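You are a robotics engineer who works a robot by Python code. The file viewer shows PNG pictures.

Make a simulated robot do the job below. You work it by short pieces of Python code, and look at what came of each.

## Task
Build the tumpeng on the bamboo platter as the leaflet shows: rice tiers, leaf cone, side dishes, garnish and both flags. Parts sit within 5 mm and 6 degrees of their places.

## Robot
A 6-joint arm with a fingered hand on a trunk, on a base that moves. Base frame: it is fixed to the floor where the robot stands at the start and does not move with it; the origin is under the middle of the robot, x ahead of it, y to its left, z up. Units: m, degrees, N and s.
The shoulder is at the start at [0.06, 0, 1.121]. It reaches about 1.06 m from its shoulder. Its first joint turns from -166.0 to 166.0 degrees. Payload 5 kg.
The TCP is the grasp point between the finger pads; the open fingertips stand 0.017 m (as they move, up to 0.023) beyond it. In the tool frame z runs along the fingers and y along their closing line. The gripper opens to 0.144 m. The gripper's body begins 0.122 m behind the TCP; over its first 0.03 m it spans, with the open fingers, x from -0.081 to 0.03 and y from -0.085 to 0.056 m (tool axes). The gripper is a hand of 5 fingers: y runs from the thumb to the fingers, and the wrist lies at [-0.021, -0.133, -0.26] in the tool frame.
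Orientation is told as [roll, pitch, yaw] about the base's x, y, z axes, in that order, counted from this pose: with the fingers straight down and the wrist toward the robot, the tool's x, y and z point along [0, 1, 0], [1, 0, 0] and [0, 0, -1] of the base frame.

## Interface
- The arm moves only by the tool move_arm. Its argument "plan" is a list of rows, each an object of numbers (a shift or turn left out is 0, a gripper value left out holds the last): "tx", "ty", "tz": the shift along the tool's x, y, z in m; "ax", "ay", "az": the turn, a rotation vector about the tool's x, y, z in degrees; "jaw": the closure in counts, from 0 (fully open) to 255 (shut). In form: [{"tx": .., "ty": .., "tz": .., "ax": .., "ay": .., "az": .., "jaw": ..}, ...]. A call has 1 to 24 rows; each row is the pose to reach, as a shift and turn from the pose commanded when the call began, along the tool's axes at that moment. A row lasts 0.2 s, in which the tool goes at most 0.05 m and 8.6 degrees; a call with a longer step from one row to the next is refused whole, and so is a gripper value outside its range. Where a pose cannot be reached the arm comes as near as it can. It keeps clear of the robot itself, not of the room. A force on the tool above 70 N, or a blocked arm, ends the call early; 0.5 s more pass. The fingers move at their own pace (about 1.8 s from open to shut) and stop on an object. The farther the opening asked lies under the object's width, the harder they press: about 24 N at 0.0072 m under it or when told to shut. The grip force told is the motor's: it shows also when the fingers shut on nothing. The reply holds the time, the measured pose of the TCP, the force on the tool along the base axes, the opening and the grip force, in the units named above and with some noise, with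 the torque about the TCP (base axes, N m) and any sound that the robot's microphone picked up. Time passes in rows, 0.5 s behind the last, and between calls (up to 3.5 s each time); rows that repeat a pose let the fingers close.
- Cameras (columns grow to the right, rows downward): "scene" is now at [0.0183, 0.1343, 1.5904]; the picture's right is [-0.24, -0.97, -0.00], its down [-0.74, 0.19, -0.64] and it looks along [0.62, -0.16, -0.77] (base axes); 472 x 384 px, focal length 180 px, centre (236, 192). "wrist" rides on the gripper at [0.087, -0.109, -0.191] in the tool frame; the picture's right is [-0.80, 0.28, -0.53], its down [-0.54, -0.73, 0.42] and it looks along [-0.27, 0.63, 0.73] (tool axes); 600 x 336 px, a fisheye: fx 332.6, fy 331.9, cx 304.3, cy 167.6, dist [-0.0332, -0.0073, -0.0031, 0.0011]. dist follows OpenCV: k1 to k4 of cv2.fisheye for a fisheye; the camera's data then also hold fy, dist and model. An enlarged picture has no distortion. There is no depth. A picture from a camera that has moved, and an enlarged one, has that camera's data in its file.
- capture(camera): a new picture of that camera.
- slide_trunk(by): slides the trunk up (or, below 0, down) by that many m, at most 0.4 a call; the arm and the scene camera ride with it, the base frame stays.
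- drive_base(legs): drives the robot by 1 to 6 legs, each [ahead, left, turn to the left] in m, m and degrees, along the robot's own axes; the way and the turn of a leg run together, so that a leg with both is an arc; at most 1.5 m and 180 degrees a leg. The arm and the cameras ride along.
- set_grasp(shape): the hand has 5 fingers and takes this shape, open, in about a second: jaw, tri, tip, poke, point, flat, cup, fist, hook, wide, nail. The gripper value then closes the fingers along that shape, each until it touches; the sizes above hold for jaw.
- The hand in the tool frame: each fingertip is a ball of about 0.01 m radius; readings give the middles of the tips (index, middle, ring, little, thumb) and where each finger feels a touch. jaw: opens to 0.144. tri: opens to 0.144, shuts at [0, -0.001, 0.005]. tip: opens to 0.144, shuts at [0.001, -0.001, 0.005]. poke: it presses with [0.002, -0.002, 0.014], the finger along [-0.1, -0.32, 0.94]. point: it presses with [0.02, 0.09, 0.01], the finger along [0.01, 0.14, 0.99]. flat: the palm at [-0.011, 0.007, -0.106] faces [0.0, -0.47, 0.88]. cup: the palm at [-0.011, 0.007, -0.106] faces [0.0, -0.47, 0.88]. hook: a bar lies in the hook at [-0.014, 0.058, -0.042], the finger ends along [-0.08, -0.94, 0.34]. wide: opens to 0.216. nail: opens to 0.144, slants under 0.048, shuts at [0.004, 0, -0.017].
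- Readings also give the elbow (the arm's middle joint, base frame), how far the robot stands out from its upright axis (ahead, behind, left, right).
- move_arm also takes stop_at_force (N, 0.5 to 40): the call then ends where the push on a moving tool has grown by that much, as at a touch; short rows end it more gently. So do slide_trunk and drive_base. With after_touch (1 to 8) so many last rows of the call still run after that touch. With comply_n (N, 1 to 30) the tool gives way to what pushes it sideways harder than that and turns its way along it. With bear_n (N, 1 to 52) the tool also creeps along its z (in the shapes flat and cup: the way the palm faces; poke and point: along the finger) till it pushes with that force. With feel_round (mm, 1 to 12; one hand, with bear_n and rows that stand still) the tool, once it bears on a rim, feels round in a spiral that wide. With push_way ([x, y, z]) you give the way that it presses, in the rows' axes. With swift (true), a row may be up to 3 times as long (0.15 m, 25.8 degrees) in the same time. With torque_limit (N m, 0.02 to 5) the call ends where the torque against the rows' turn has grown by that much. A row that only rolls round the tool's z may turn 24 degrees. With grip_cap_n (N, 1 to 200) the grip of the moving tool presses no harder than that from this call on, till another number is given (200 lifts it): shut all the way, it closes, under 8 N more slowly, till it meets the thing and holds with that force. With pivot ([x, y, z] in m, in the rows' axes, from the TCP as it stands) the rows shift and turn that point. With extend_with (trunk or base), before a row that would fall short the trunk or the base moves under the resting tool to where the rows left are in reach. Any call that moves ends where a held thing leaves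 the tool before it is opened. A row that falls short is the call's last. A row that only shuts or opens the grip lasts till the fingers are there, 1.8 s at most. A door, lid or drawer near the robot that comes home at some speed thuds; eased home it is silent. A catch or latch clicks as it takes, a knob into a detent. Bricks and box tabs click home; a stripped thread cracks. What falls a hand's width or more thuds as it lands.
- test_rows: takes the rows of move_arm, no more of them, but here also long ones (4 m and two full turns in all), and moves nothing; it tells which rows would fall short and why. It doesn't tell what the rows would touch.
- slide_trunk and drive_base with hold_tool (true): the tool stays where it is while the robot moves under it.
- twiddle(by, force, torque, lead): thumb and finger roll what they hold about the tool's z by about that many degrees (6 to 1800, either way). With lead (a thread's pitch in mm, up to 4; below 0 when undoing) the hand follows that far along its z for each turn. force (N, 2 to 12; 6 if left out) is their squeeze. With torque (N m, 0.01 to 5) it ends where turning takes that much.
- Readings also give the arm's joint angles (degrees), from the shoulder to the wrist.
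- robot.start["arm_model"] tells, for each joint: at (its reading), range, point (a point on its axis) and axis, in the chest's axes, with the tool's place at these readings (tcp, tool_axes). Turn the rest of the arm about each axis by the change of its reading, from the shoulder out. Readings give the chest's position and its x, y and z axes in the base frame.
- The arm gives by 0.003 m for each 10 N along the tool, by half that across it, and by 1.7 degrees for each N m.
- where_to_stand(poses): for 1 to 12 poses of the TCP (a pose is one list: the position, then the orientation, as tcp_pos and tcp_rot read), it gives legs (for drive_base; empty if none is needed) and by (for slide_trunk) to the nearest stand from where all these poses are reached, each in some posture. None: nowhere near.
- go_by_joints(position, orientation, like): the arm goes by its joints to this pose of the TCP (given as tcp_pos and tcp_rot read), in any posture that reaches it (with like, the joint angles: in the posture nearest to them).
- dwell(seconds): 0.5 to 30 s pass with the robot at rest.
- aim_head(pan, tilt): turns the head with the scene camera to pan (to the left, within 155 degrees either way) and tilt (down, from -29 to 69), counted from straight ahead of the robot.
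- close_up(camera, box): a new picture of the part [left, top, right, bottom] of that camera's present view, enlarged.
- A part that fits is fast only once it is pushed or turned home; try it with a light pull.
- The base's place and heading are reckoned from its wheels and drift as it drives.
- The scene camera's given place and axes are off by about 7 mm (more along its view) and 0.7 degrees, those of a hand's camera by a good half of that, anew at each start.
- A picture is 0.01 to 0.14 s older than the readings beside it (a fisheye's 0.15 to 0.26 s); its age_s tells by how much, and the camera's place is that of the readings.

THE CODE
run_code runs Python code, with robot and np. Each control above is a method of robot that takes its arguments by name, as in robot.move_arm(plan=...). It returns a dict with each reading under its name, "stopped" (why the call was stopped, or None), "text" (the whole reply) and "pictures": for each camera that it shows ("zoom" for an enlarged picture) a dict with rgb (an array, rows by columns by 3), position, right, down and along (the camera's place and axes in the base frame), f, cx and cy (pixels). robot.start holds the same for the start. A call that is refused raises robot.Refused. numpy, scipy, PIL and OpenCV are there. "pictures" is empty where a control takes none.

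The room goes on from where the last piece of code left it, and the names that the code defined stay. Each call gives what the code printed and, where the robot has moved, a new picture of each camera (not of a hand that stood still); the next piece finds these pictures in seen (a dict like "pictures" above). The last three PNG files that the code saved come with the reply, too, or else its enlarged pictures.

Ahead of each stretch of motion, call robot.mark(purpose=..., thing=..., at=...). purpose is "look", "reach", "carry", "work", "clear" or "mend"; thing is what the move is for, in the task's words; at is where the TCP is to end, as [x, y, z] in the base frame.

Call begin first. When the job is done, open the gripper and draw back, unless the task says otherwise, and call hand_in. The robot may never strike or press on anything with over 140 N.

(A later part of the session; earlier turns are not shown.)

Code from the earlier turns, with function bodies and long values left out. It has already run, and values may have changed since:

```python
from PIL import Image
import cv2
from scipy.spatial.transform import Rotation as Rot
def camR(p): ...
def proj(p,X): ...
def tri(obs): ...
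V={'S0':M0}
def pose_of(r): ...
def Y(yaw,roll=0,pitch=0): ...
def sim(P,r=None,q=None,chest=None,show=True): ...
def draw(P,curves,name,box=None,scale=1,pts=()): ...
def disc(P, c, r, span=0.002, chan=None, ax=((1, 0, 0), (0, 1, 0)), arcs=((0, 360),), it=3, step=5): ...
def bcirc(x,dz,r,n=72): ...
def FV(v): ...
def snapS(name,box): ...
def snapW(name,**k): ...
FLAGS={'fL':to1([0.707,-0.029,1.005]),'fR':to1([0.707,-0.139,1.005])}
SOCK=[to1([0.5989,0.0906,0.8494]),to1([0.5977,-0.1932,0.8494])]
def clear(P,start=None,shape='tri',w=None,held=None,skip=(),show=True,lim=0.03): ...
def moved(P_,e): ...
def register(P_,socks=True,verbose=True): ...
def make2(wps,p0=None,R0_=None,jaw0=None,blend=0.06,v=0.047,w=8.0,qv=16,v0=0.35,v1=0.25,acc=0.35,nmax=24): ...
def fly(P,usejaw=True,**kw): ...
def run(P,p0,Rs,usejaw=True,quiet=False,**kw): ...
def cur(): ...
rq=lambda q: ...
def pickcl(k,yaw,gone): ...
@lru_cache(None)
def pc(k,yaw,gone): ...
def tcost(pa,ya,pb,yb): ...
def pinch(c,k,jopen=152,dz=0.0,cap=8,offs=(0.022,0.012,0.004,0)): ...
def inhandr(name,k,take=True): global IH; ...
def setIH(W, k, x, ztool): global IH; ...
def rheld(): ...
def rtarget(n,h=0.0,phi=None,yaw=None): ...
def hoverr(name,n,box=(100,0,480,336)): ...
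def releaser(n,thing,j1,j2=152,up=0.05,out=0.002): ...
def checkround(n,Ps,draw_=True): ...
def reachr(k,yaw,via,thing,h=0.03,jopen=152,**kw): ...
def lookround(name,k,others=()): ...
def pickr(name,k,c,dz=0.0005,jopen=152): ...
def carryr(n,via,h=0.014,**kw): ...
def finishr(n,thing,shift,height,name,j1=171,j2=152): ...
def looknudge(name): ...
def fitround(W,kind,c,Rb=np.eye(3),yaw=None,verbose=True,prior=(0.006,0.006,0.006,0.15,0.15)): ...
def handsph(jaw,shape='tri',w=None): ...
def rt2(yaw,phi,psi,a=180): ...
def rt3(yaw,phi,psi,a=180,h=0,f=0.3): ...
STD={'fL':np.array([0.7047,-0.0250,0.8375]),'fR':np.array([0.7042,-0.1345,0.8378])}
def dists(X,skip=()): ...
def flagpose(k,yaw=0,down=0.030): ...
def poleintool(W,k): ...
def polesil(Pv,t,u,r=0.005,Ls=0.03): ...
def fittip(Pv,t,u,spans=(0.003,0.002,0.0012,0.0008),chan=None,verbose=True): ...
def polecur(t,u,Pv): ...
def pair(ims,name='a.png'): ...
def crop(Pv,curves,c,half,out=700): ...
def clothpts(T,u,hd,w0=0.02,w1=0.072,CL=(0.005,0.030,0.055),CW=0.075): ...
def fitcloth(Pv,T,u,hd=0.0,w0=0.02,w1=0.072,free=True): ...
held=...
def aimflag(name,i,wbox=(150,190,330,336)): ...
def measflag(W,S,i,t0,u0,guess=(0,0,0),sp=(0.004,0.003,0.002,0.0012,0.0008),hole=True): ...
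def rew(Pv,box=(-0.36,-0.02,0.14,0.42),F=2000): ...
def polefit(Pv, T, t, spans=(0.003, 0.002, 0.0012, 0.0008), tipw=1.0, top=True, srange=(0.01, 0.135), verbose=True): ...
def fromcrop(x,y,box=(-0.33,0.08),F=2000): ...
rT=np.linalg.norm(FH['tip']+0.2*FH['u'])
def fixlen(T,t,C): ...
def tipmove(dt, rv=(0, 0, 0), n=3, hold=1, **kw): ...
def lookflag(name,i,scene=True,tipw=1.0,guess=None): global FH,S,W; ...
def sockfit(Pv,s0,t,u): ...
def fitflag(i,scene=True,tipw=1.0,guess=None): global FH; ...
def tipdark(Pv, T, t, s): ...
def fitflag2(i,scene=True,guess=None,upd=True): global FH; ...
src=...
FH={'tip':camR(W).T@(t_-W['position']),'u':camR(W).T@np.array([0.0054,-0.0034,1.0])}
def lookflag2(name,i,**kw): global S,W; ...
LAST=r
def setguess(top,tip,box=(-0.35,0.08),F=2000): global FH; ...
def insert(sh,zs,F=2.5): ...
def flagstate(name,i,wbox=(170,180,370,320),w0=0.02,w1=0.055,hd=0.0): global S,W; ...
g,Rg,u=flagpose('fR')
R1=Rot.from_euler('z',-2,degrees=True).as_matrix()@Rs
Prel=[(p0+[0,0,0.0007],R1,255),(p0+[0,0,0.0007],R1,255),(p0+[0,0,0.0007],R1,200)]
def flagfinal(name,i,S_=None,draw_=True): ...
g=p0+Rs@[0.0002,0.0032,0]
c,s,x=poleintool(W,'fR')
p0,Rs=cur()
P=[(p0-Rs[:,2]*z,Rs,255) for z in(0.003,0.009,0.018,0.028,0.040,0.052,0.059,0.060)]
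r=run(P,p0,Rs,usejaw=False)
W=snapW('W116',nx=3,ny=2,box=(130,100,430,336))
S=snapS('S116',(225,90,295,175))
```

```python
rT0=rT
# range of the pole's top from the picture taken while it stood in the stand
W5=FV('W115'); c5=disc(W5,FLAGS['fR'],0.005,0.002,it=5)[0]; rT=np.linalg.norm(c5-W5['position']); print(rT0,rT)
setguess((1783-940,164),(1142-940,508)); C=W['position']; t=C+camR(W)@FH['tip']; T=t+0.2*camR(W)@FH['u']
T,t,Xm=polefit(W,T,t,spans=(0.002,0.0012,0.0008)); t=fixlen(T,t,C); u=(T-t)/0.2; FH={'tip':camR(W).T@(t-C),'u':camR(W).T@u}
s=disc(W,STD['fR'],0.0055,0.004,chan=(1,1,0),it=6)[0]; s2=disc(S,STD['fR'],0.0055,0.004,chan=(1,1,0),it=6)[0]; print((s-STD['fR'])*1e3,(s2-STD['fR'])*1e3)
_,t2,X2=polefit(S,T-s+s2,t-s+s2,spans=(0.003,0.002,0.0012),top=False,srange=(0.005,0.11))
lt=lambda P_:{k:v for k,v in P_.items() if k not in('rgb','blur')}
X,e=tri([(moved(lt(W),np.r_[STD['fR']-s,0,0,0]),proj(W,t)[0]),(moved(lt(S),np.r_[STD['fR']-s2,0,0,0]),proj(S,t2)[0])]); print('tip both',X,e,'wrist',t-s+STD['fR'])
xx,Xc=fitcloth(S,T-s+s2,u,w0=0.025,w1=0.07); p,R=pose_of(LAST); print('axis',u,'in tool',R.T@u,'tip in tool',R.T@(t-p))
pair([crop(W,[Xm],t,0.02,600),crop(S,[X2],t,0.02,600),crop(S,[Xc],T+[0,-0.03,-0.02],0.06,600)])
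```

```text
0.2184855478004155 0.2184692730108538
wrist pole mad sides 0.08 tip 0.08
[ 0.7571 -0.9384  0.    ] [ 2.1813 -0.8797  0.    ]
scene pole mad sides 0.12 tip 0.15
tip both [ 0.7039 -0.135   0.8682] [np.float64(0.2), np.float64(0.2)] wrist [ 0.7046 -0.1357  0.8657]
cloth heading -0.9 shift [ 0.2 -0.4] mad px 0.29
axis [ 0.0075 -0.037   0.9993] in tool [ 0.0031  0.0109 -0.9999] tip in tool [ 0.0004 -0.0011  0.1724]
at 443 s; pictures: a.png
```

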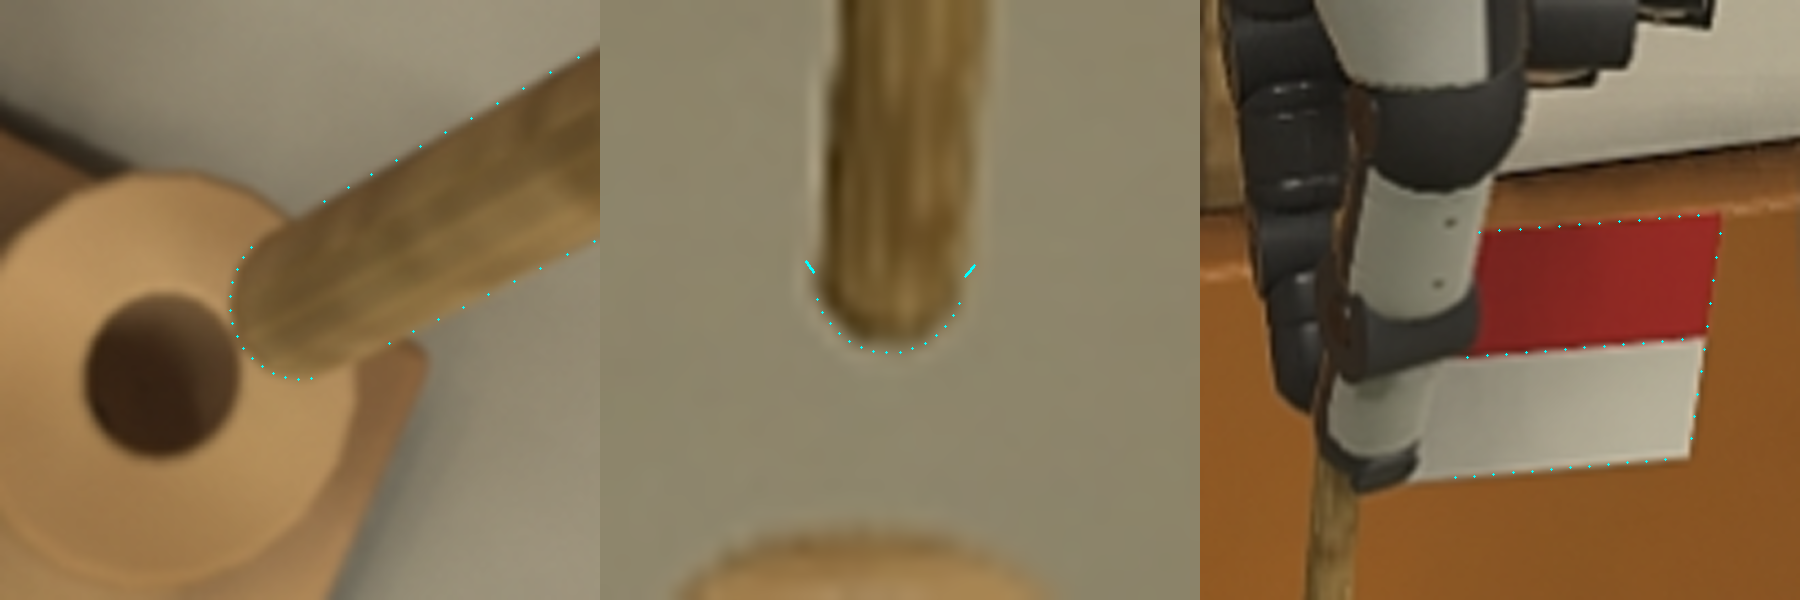

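```python
src2=src.replace("y*10,[","y*10,[(0 if top else 3000)*((y[:2]@BT)@polesil(Pv,T,(T-t)/np.linalg.norm(T-t))[3])],["); assert src2!=src; exec(src2)
p0,Rs=cur(); Rt=Rot.from_euler('z',0.6,degrees=True).as_matrix()@Rot.from_rotvec(np.cross(u,[0,0,1.])).as_matrix()@Rs; TIP=np.array([0.0004,-0.0011,0.1724]); tg=SOCK[1]+[0.001,-0.0005,0.006]-Rt@TIP
del FLAGS['fR']
P=make2([((p0+tg)/2+[0,0,0.018],Rt),(tg+[0,0,0.014],Rt),(tg,Rt)],blend=0.03,v=0.03); sim(P); clear(P,shape='tip',w=0.008,held=held,lim=0.05)
r=fly(P,usejaw=False); print([r['fingertips'][i] for i in(0,4)])
W=snapW('W117',nx=2,ny=2,box=(170,180,370,320)); S=snapS('S117',(230,100,300,185))
Image.fromarray(rew(V['W117'],box=(-0.35,0.08,0.12,0.44))).save('b.png'); FH1=dict(FH)
o,u=fitflag(1,scene=True)
```

```text
rows 8 min [ 14.  29.   0.  24. -10.  55. -44.] max [ 21.  56.   0.  70.   3.  76. -36.] step [1. 6. 0. 9. 2. 4. 2.] end [ 21.  29.   0.  70.   3.  55. -44.] OK
clear: {'sock1': (4, 7, [0.0, 0.0, 0.169]), 'rim': (29, 7, [0.0, 0.0, 0.169])}
stopped: None | t=445.2 tcp_pos=[0.5941, -0.1952, 1.0284] tcp_rot=[0.2, -0.7, 0.5] force=[0.2, -0.6, -0.1] wrist_torque=[0.01, -0.03, 0.0] width=0.0047 grasp_force=9.0 joint angles=[20.6, 28.8, 0.0, 69.8, 3.1, 54.9, -43.8] chest position=[-0.1792, -0.0012, 1.0201]
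  > touch: [[0.0012, 0.0045, 0.0059], -, -, -, [0.0011, -0.006, 0.0039]]
[[0.0024, 0.0109, 0.0067], [0.0011, -0.0151, 0.0048]]
wrist pole mad sides 0.07 tip 0.10
tip moved in hand [-0.29 -0.12 -0.34]
  socket [ 2.1 -2.3  0. ] n 33 30 dr 0.27 mad 0.08
tip-socket (wrist) mm [-0.64  1.1   8.75] slope [-0.317  0.236] axis [ 0.0013 -0.0025  1.    ]
scene pole mad sides 0.25 tip 0.08
  socket [0.8 0.  0. ] n 46 30 dr 0.07 mad 0.32
tip-socket (both) [ 0.06 -0.74  5.56] [np.float64(1.1), np.float64(1.1)]
cloth heading -1.7 shift [-0.4 -0.9] mad px 0.50
at 445 s; pictures: scene, wrist, b.png, a.png
```

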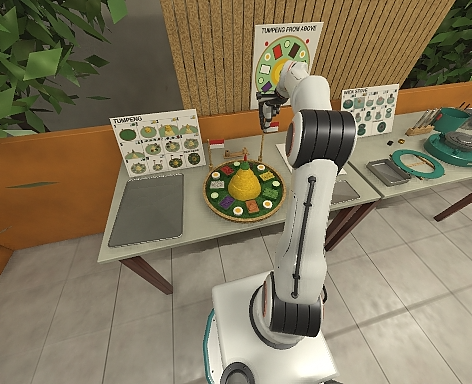

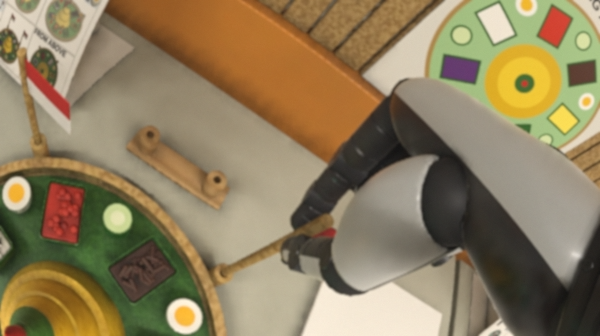

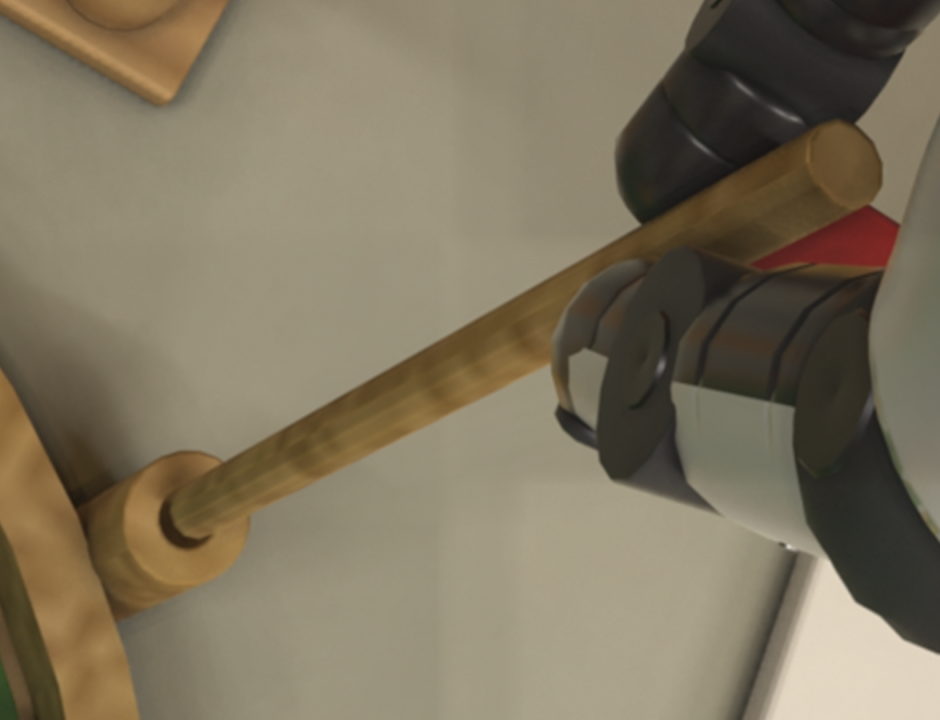

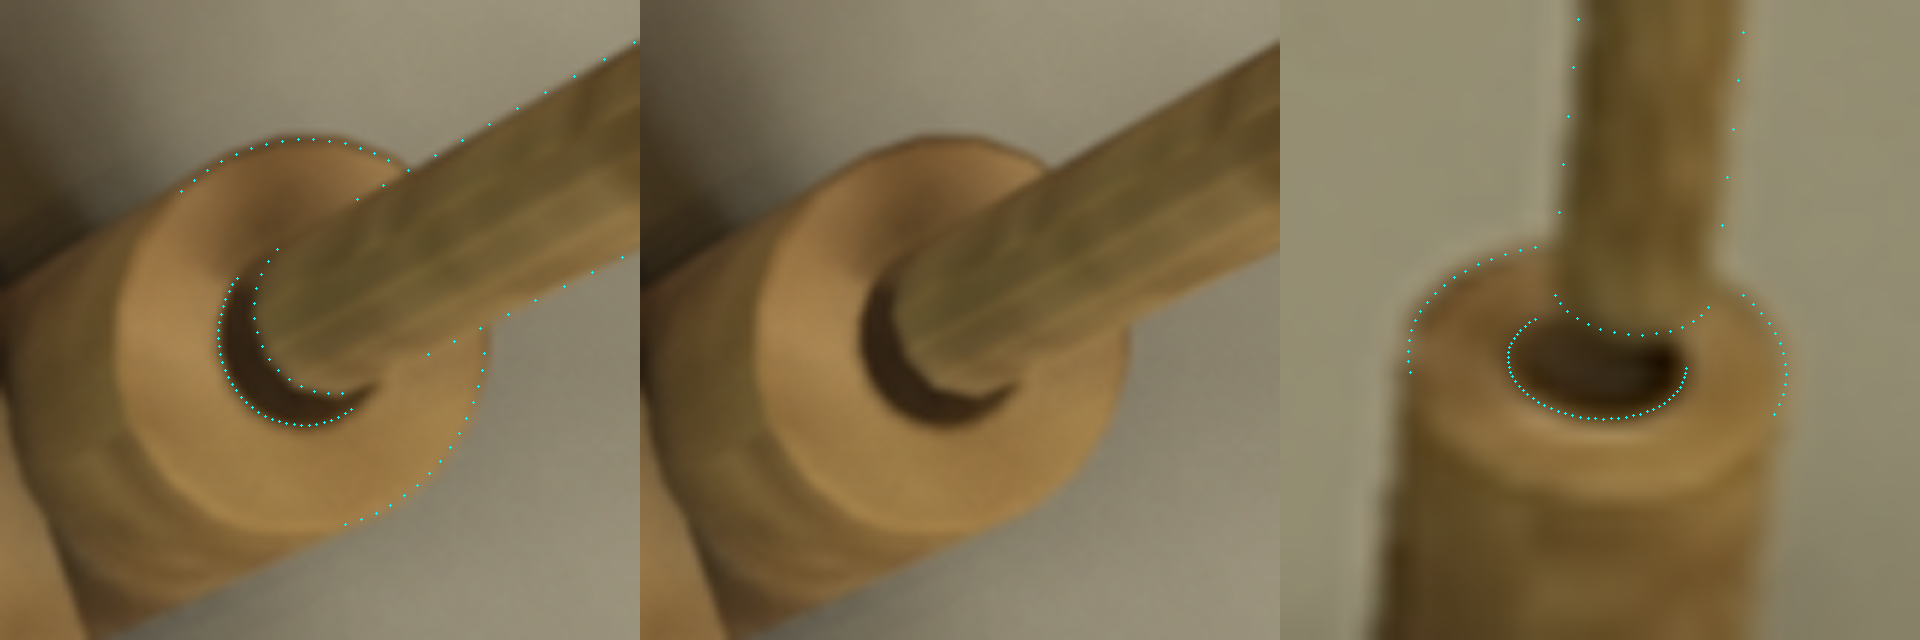

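```python
robot.mark(purpose='work',thing='flag',at=[float(SOCK[1][0]),float(SOCK[1][1]),0.982])
r=tipmove([0.0003,0.0016,-0.0028],n=2,hold=1); print([r['fingertips'][i] for i in(0,4)])
o,u=lookflag2('118',1)
```

```text
stopped: None | t=445.9 tcp_pos=[0.5946, -0.1946, 1.0275] tcp_rot=[0.1, -0.7, 0.5] force=[-0.5, 1.3, -1.3] wrist_torque=[0.0, -0.05, -0.01] width=0.0046 grasp_force=8.9 joint angles=[20.5, 28.7, 0.0, 70.3, 3.3, 54.4, -43.7] chest position=[-0.1792, -0.0012, 1.0201]
  > touch: [[0.0012, 0.0038, 0.0063], -, -, -, [0.0013, -0.0058, 0.0052]]
[[0.0024, 0.0109, 0.0067], [0.0009, -0.0137, 0.0038]]
  socket [0.8 1.3 0. ] n 37 27 dr 0.24 mad 0.08
wrist pole mad sides 0.05 tip 0.00
  socket [0.8 1.3 0. ] n 31 27 dr 0.22 mad 0.07
tip moved in hand (base axes) [-5.87 -1.87  0.65]
tip-socket (wrist) mm [-6.11 -1.28  5.05] slope [-0.301  0.24 ] axis [0.0378 0.0099 0.9992]
scene pole mad sides 0.25 tip 0.00
  socket [ 0.9 -0.   0. ] n 18 31 dr -0.02 mad 0.30
tip-socket (both) [-6.53  0.09  7.19] [np.float64(0.9), np.float64(0.9)]
at 446 s; pictures: scene, wrist, a.png
```

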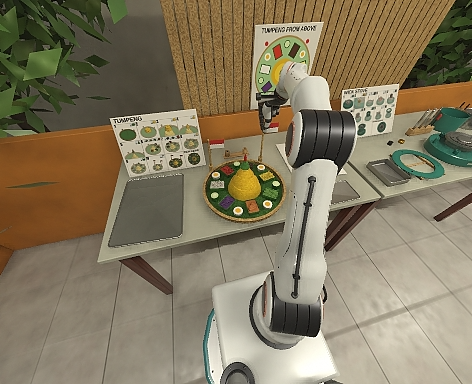

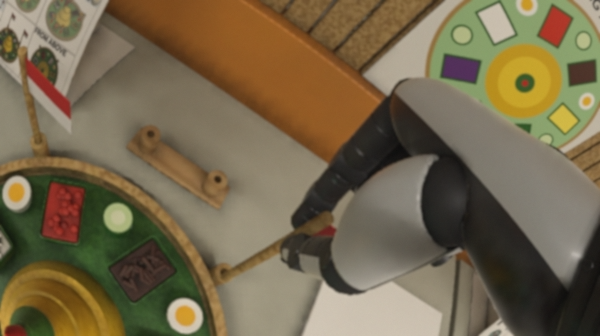

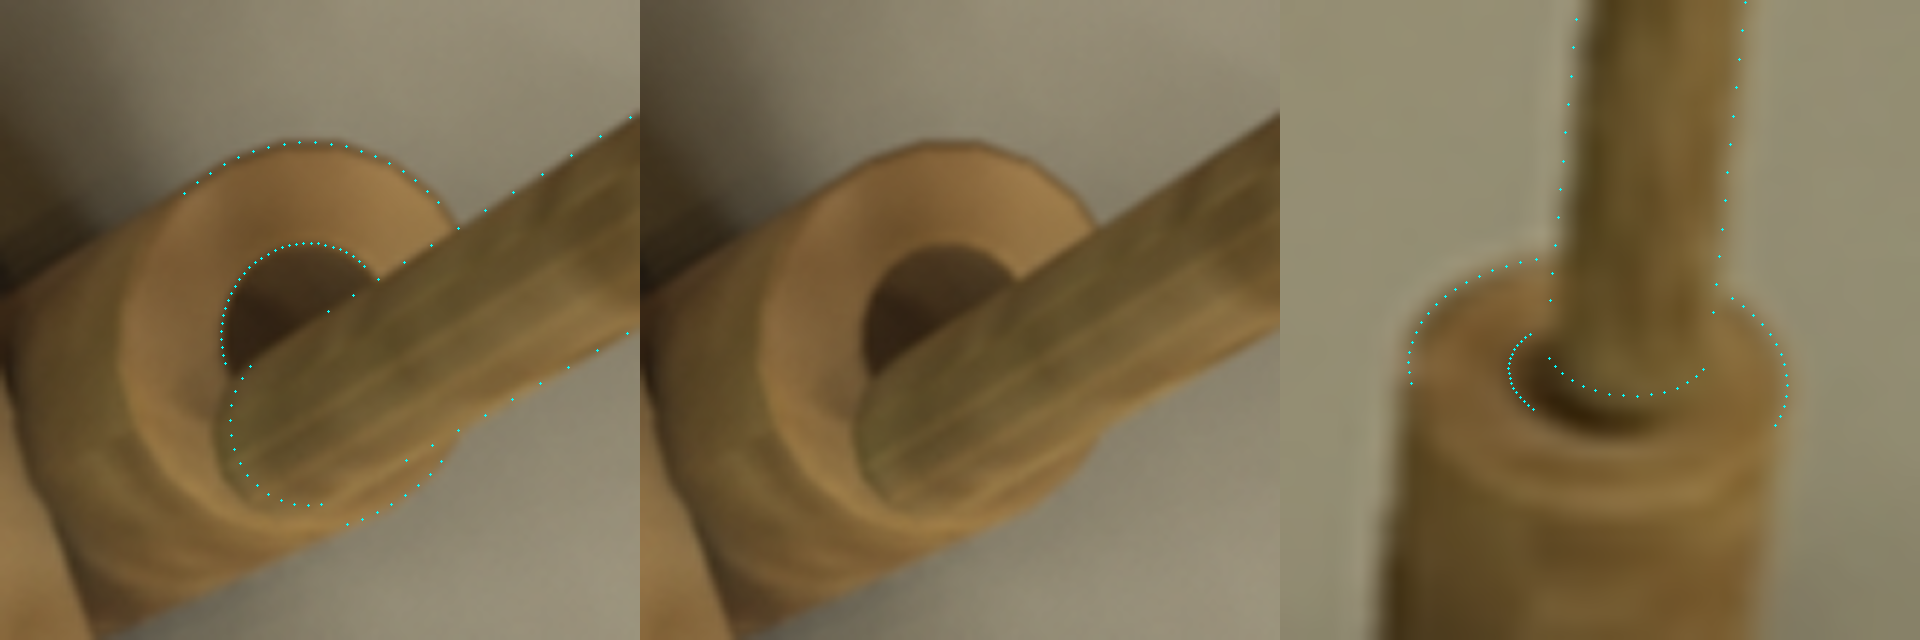

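```python
o,u=fitflag(1,guess=np.array([-0.001,0.0007,0]))
Image.fromarray(np.hstack([rew(V[k],box=(-0.35,0.08,0.12,0.44)) for k in('W117','W118')])).save('b.png')
```

```text
wrist pole mad sides 0.06 tip 0.06
tip moved in hand [-0.85  0.4  -0.95]
  socket [0.8 1.3 0. ] n 30 26 dr 0.24 mad 0.07
tip-socket (wrist) mm [-7.21 -0.61  5.12] slope [-0.298  0.238] axis [0.0437 0.0065 0.999 ]
scene pole mad sides 0.24 tip 0.07
  socket [ 1.  -0.2  0. ] n 17 30 dr 0.00 mad 0.37
tip-socket (both) [-6.45 -0.16  3.33] [np.float64(0.9), np.float64(0.9)]
cloth heading -5.3 shift [ 1.6 -0.1] mad px 0.26
at 446 s; pictures: a.png, b.png
```

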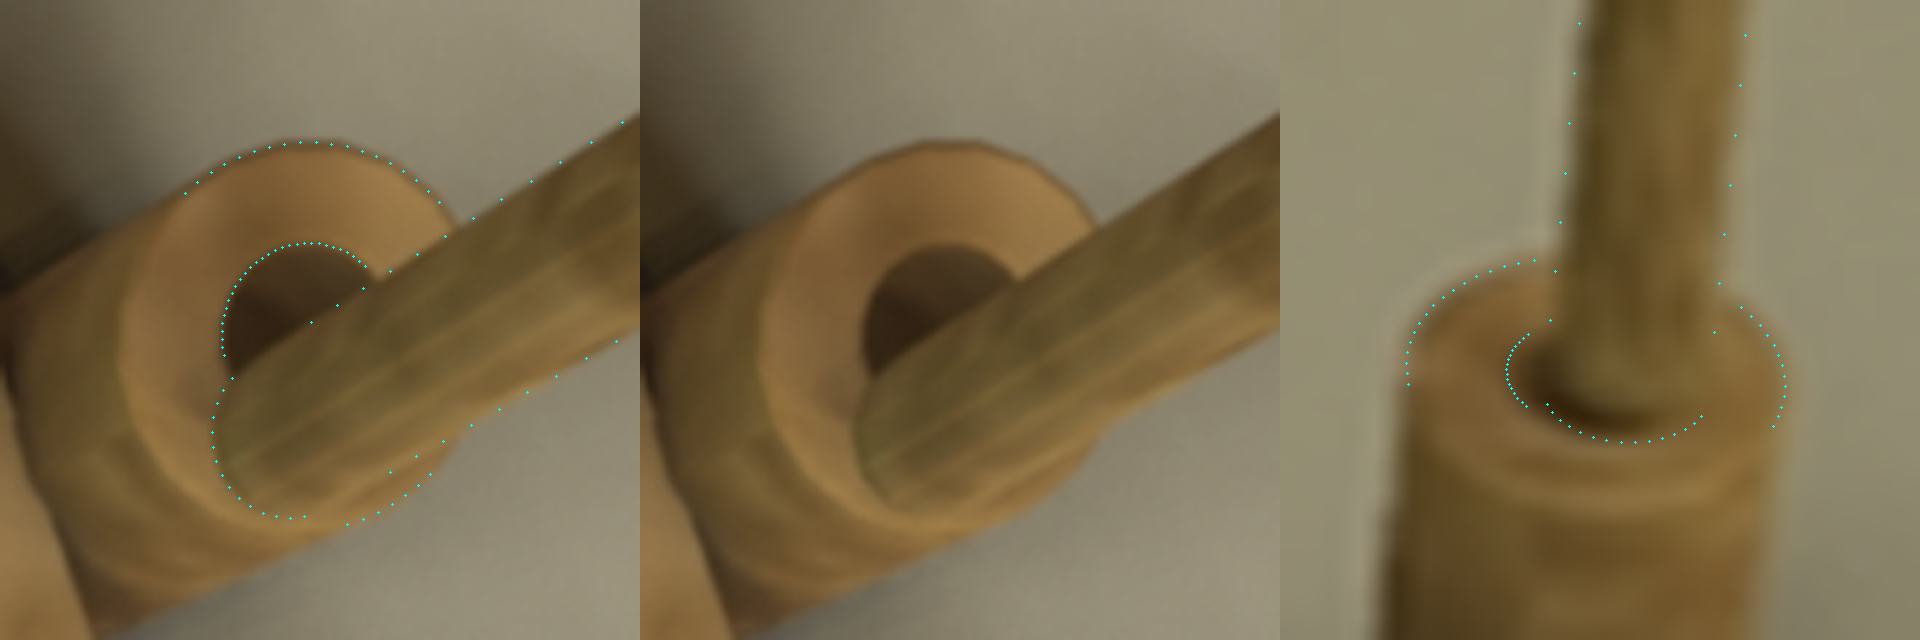

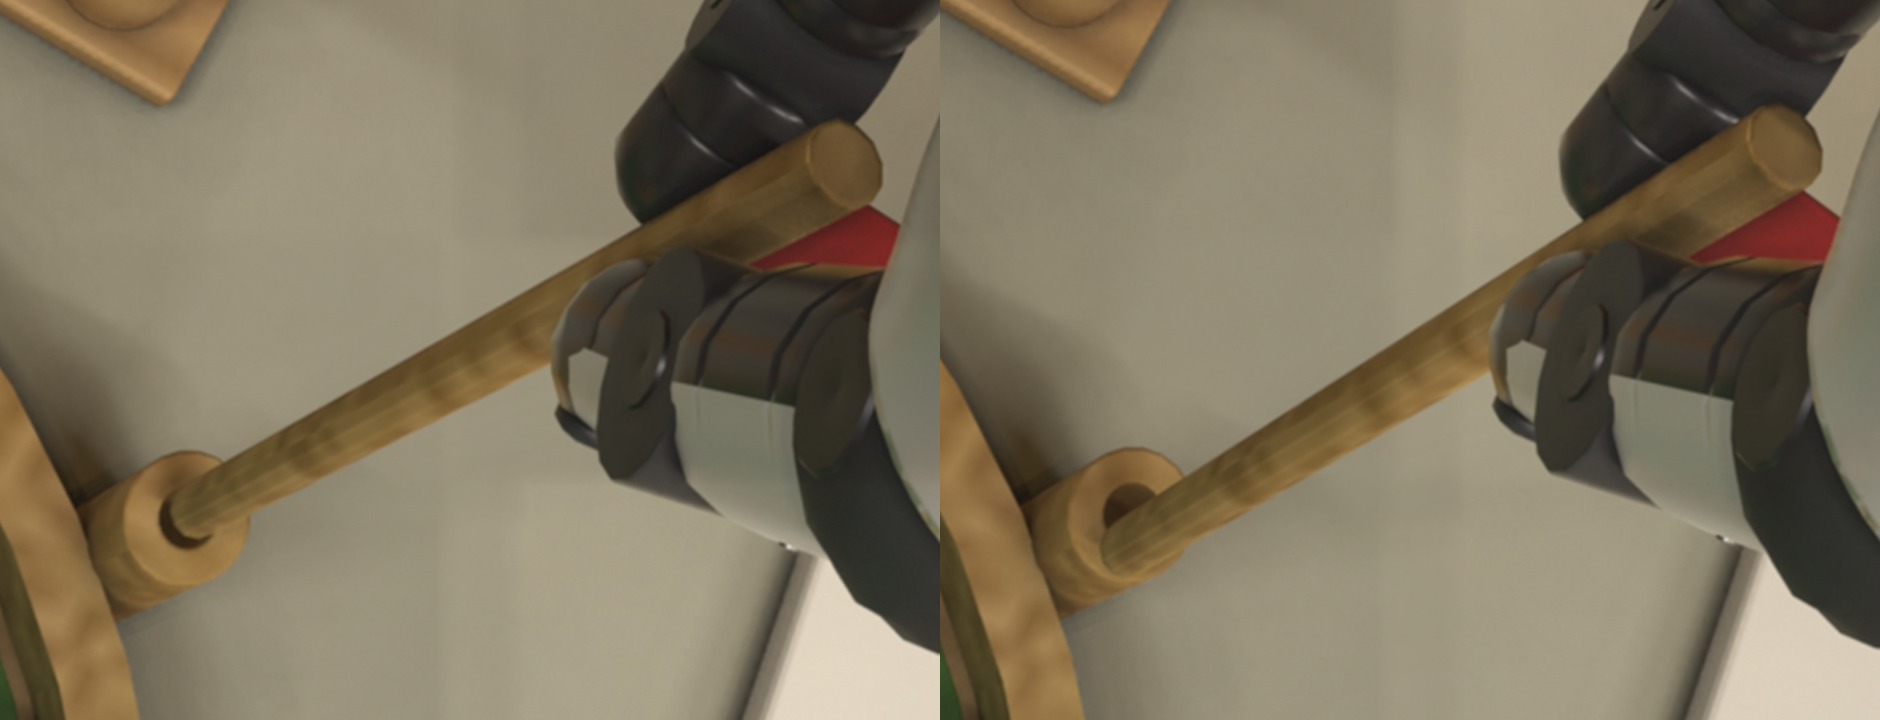

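```python
r=tipmove([0.0072,-0.0006,-0.0012],rv=(0.2,-1.8,4.0),n=3,hold=2); print([r['fingertips'][i] for i in(0,4)])
o,u=lookflag2('119',1)
Image.fromarray(np.hstack([rew(V[k],box=(-0.35,0.08,0.12,0.44)) for k in('W118','W119')])).save('b.png')
```

```text
stopped: None | t=447.0 tcp_pos=[0.5961, -0.1938, 1.0249] tcp_rot=[0.2, -2.1, 4.4] force=[0.5, -0.5, 0.3] wrist_torque=[0.03, 0.0, 0.02] width=0.0046 grasp_force=9.0 joint angles=[21.5, 28.9, 0.0, 70.6, 8.3, 54.2, -51.0] chest position=[-0.1792, -0.0012, 1.0201]
  > touch: [[0.0006, 0.0041, 0.0062], -, -, -, [0.0012, -0.0062, 0.0048]]
[[0.0024, 0.0109, 0.0067], [0.0009, -0.0137, 0.0038]]
  socket [ 1.4 -0.2  0. ] n 26 29 dr 0.26 mad 0.06
wrist pole mad sides 0.06 tip 0.00
  socket [ 1.4 -0.2  0. ] n 21 29 dr 0.28 mad 0.04
tip moved in hand (base axes) [-0.08  0.21  0.01]
tip-socket (wrist) mm [-0.35  0.32  4.02] slope [-0.345  0.219] axis [0.0151 0.0086 0.9998]
scene pole mad sides 0.28 tip 0.00
  socket [ 1.  -0.1  0. ] n 23 31 dr 0.02 mad 0.30
tip-socket (both) [-0.83  0.66  5.43] [np.float64(0.0), np.float64(0.0)]
at 447 s; pictures: scene, wrist, a.png, b.png
```

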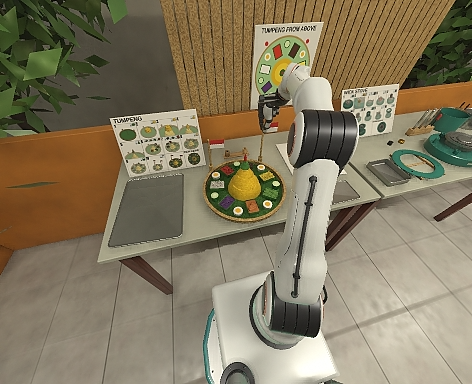

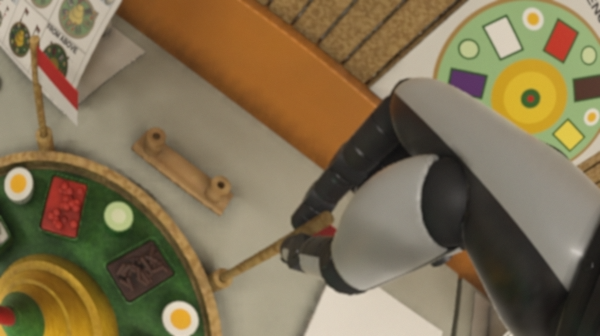

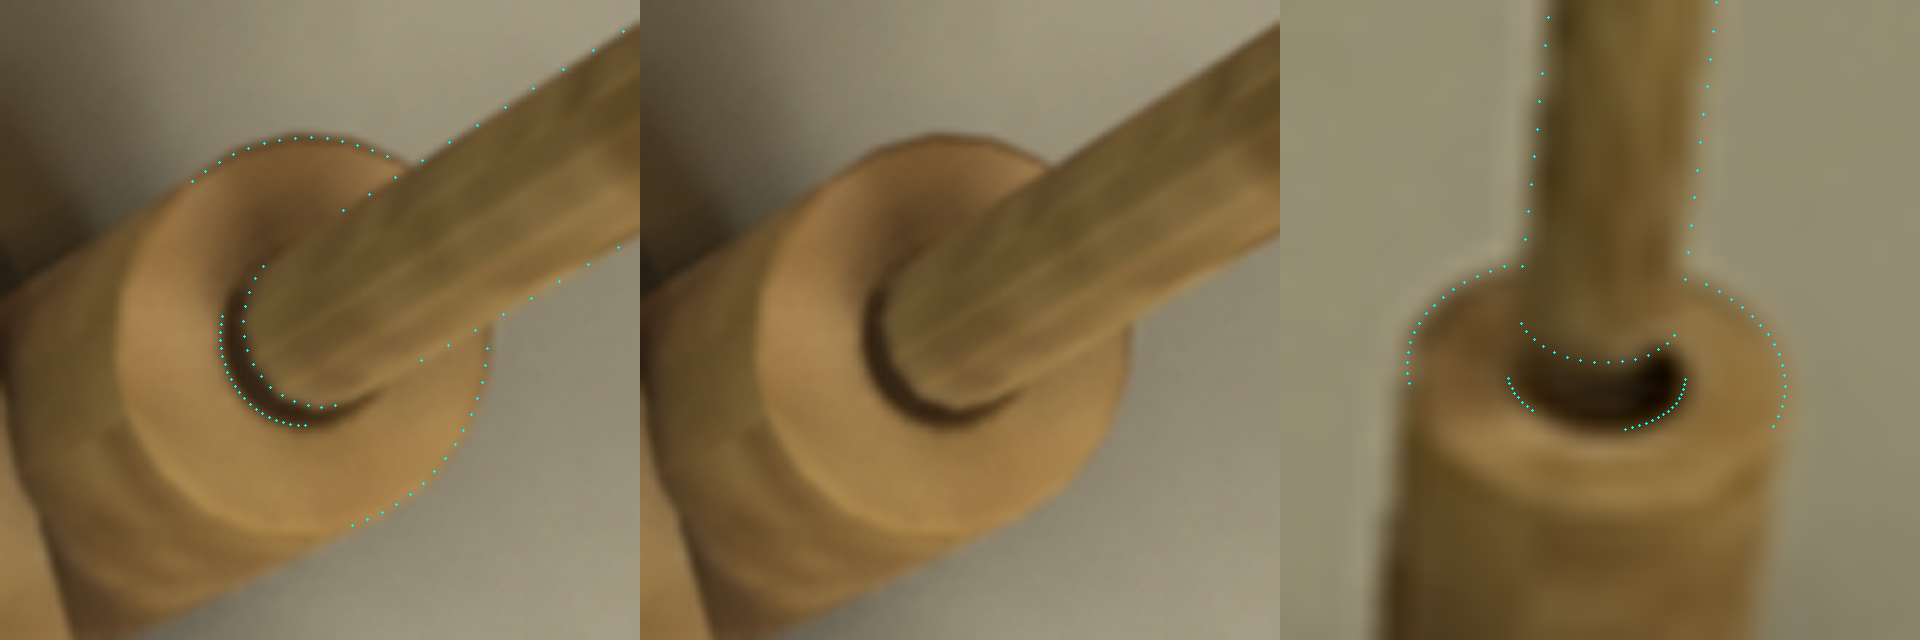

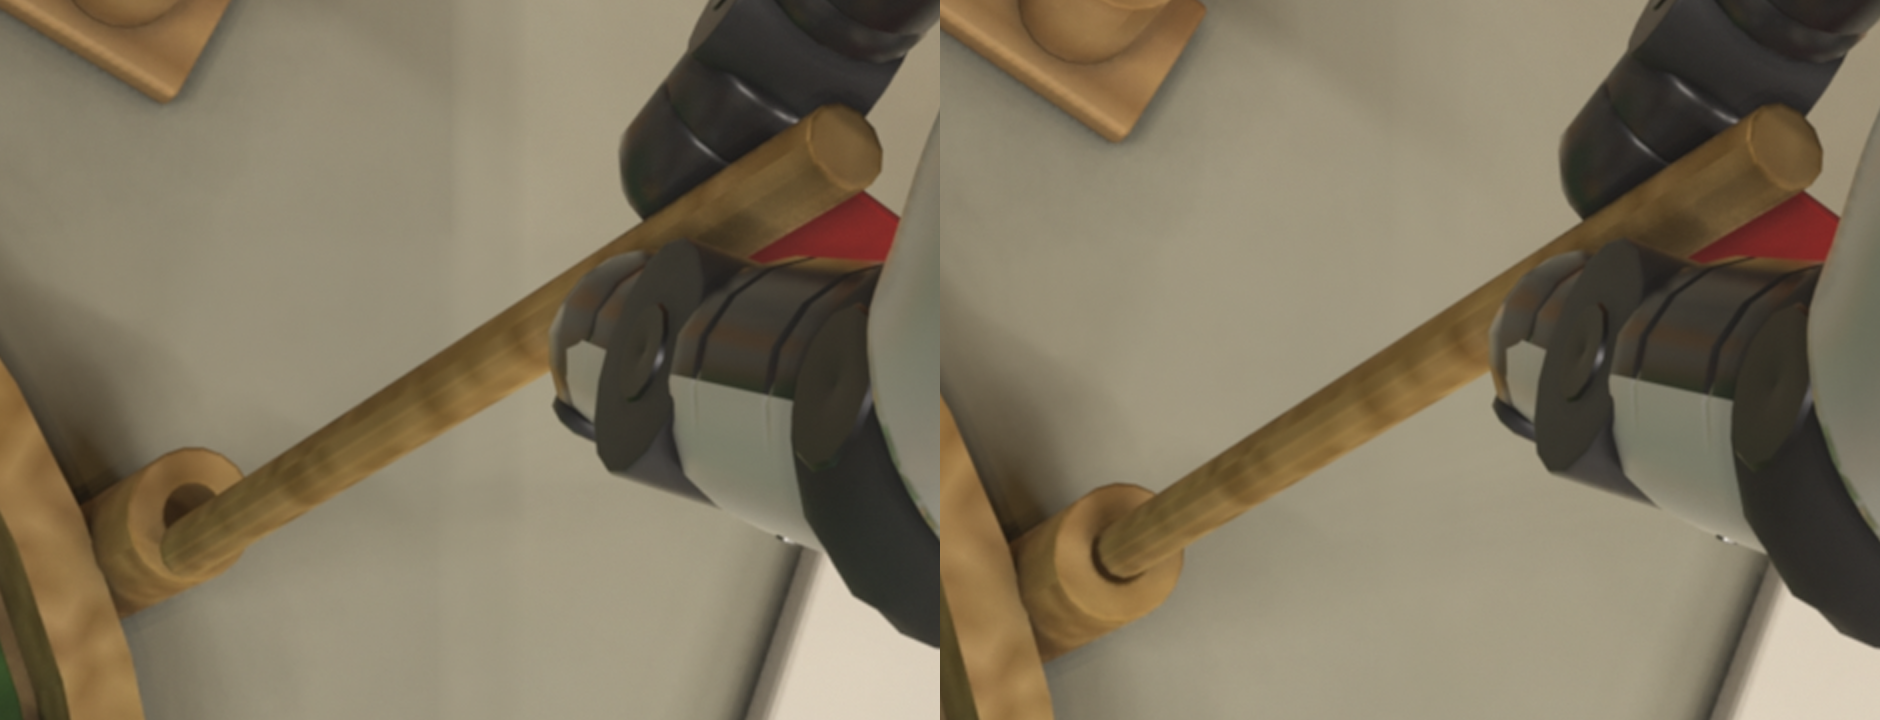

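```python
r=insert((0.00065,-0.0005),(0.8,2.5,4.2,6,9,13,18,23,28,33,37,41,44,47,50),F=3.5)
x=flagstate('120',1,hd=-0.02,w0=0.025,w1=0.07)
Image.fromarray(rew(V['W120'],box=(-0.35,0.08,0.12,0.44))).save('b.png')
```

```text
stopped: stopped in row 15: the force on the tool changed by as much as was asked; the commanded pose now lies on the row's line, as far along as the tool got | t=450.7 tcp_pos=[0.5961, -0.1953, 0.981] tcp_rot=[0.2, -2.1, 4.4] force=[0.4, 0.3, 1.1] wrist_torque=[-0.03, 0.02, 0.0] width=0.0046 grasp_force=9.0 joint angles=[21.6, 30.1, 0.0, 75.2, 12.5, 48.1, -52.6] chest position=[-0.1793, -0.0012, 1.0201]
  > touch: [[0.0007, 0.0037, 0.0065], -, -, -, [0.0009, -0.006, 0.0036]]
went down 43.9 [[0.0024, 0.0109, 0.0067], [0.0, -0.0143, 0.004]]
  socket [ 0.1 -0.   0. ] n 0 30 dr 0.22 mad 0.05
top-socket [  3.4   0.7 159.6] r 0.0050 lean 1.2
  socket [0.6 0.2 0. ] n 0 30 dr 0.06 mad 0.11
cloth heading 0.8 shift [-0.5  0. ] mad px 0.27
at 451 s; pictures: scene, wrist, a.png, b.png
```

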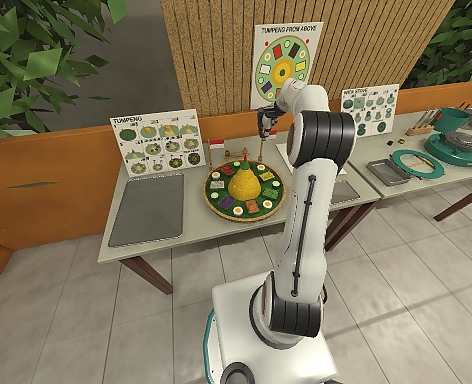

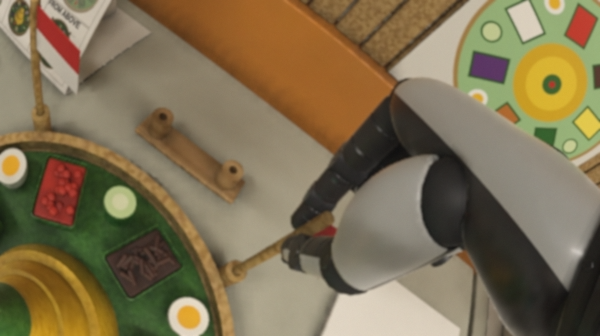

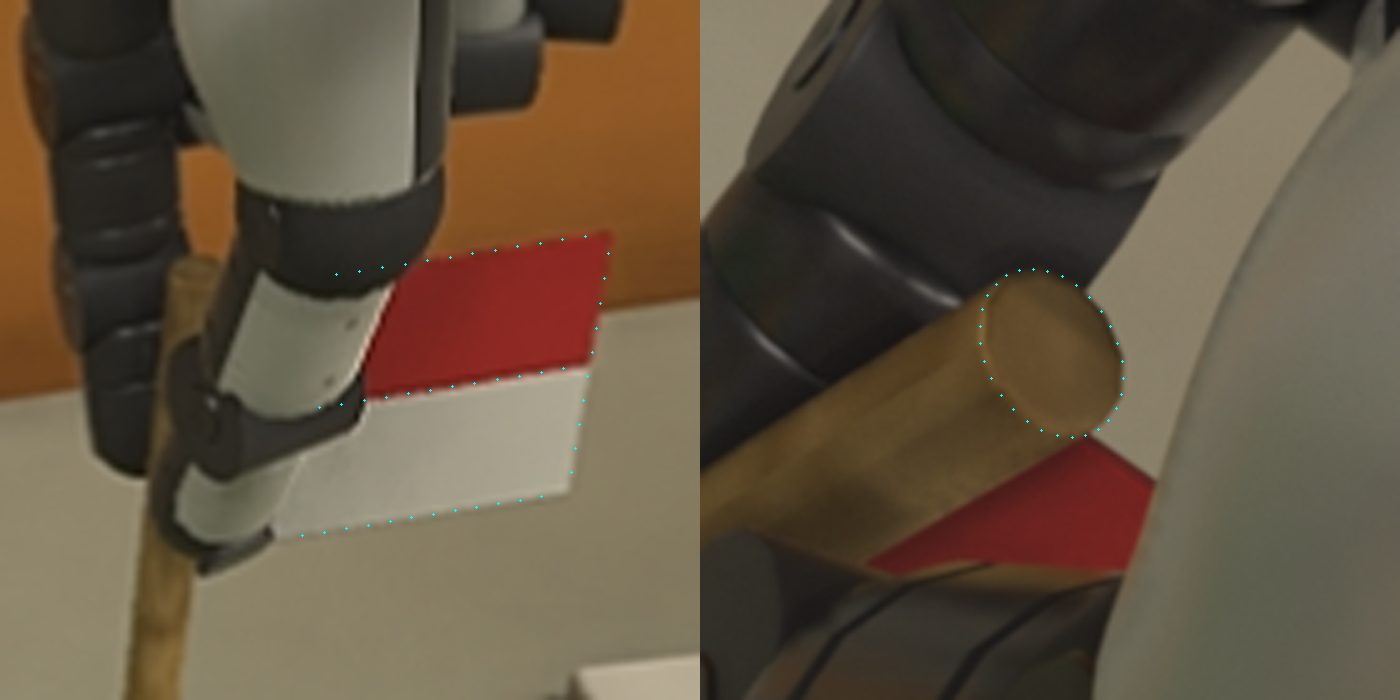

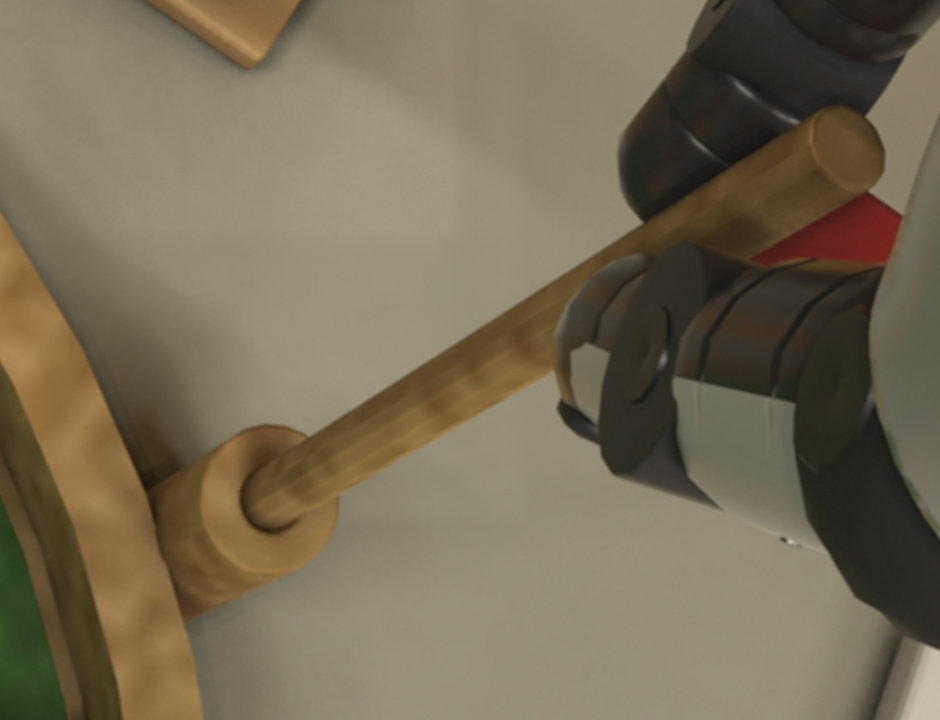

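```python
p0,Rs=cur(); robot.mark(purpose='clear',thing='flag',at=(p0+[0,0,0.075]).tolist())
P=[(p0,Rs,200)]+[(p0+[0,0,z],Rs,j) for z,j in((0.006,195),(0.024,190),(0.048,190),(0.067,190),(0.075,190))]
r=run(P,p0,Rs)
FLAGS['pR']=flagfinal('121',1)
S=register(snapS('S122',(190,110,310,235))); Image.fromarray(cv2.resize(S['rgb'],None,fx=1.7,fy=1.7,interpolation=cv2.INTER_CUBIC)).save('b.png')
W=snapW('W122',nx=4,ny=2,box=(0,20,330,336)); Image.fromarray(W['rgb']).save('c.png')
```

```text
stopped: None | t=453.3 tcp_pos=[0.5942, -0.1957, 1.0544] tcp_rot=[0.2, -2.1, 4.4] force=[0.2, 0.0, -0.4] wrist_torque=[-0.02, -0.03, 0.0] width=0.0356 grasp_force=0.1 joint angles=[21.6, 28.6, 0.0, 66.9, 5.6, 58.6, -50.3] chest position=[-0.1793, -0.0012, 1.0201]
  socket [ 2.6 -2.2  0. ] n 0 30 dr 0.38 mad 0.06
top-socket [  2.8  -4.2 160. ] r 0.0051 lean 1.8
  socket [ 0.7 -0.1  0. ] n 2 31 dr 0.04 mad 0.15
cloth heading 1.0 shift [-0.9 -0.9] mad px 0.20
reg: patches 8 sockets 0 shift [-0.2  0.2 -0.1] [-0.02 -0.01 -0.  ] mad 0.06
at 453 s; pictures: scene, wrist, a.png, b.png, c.png
```

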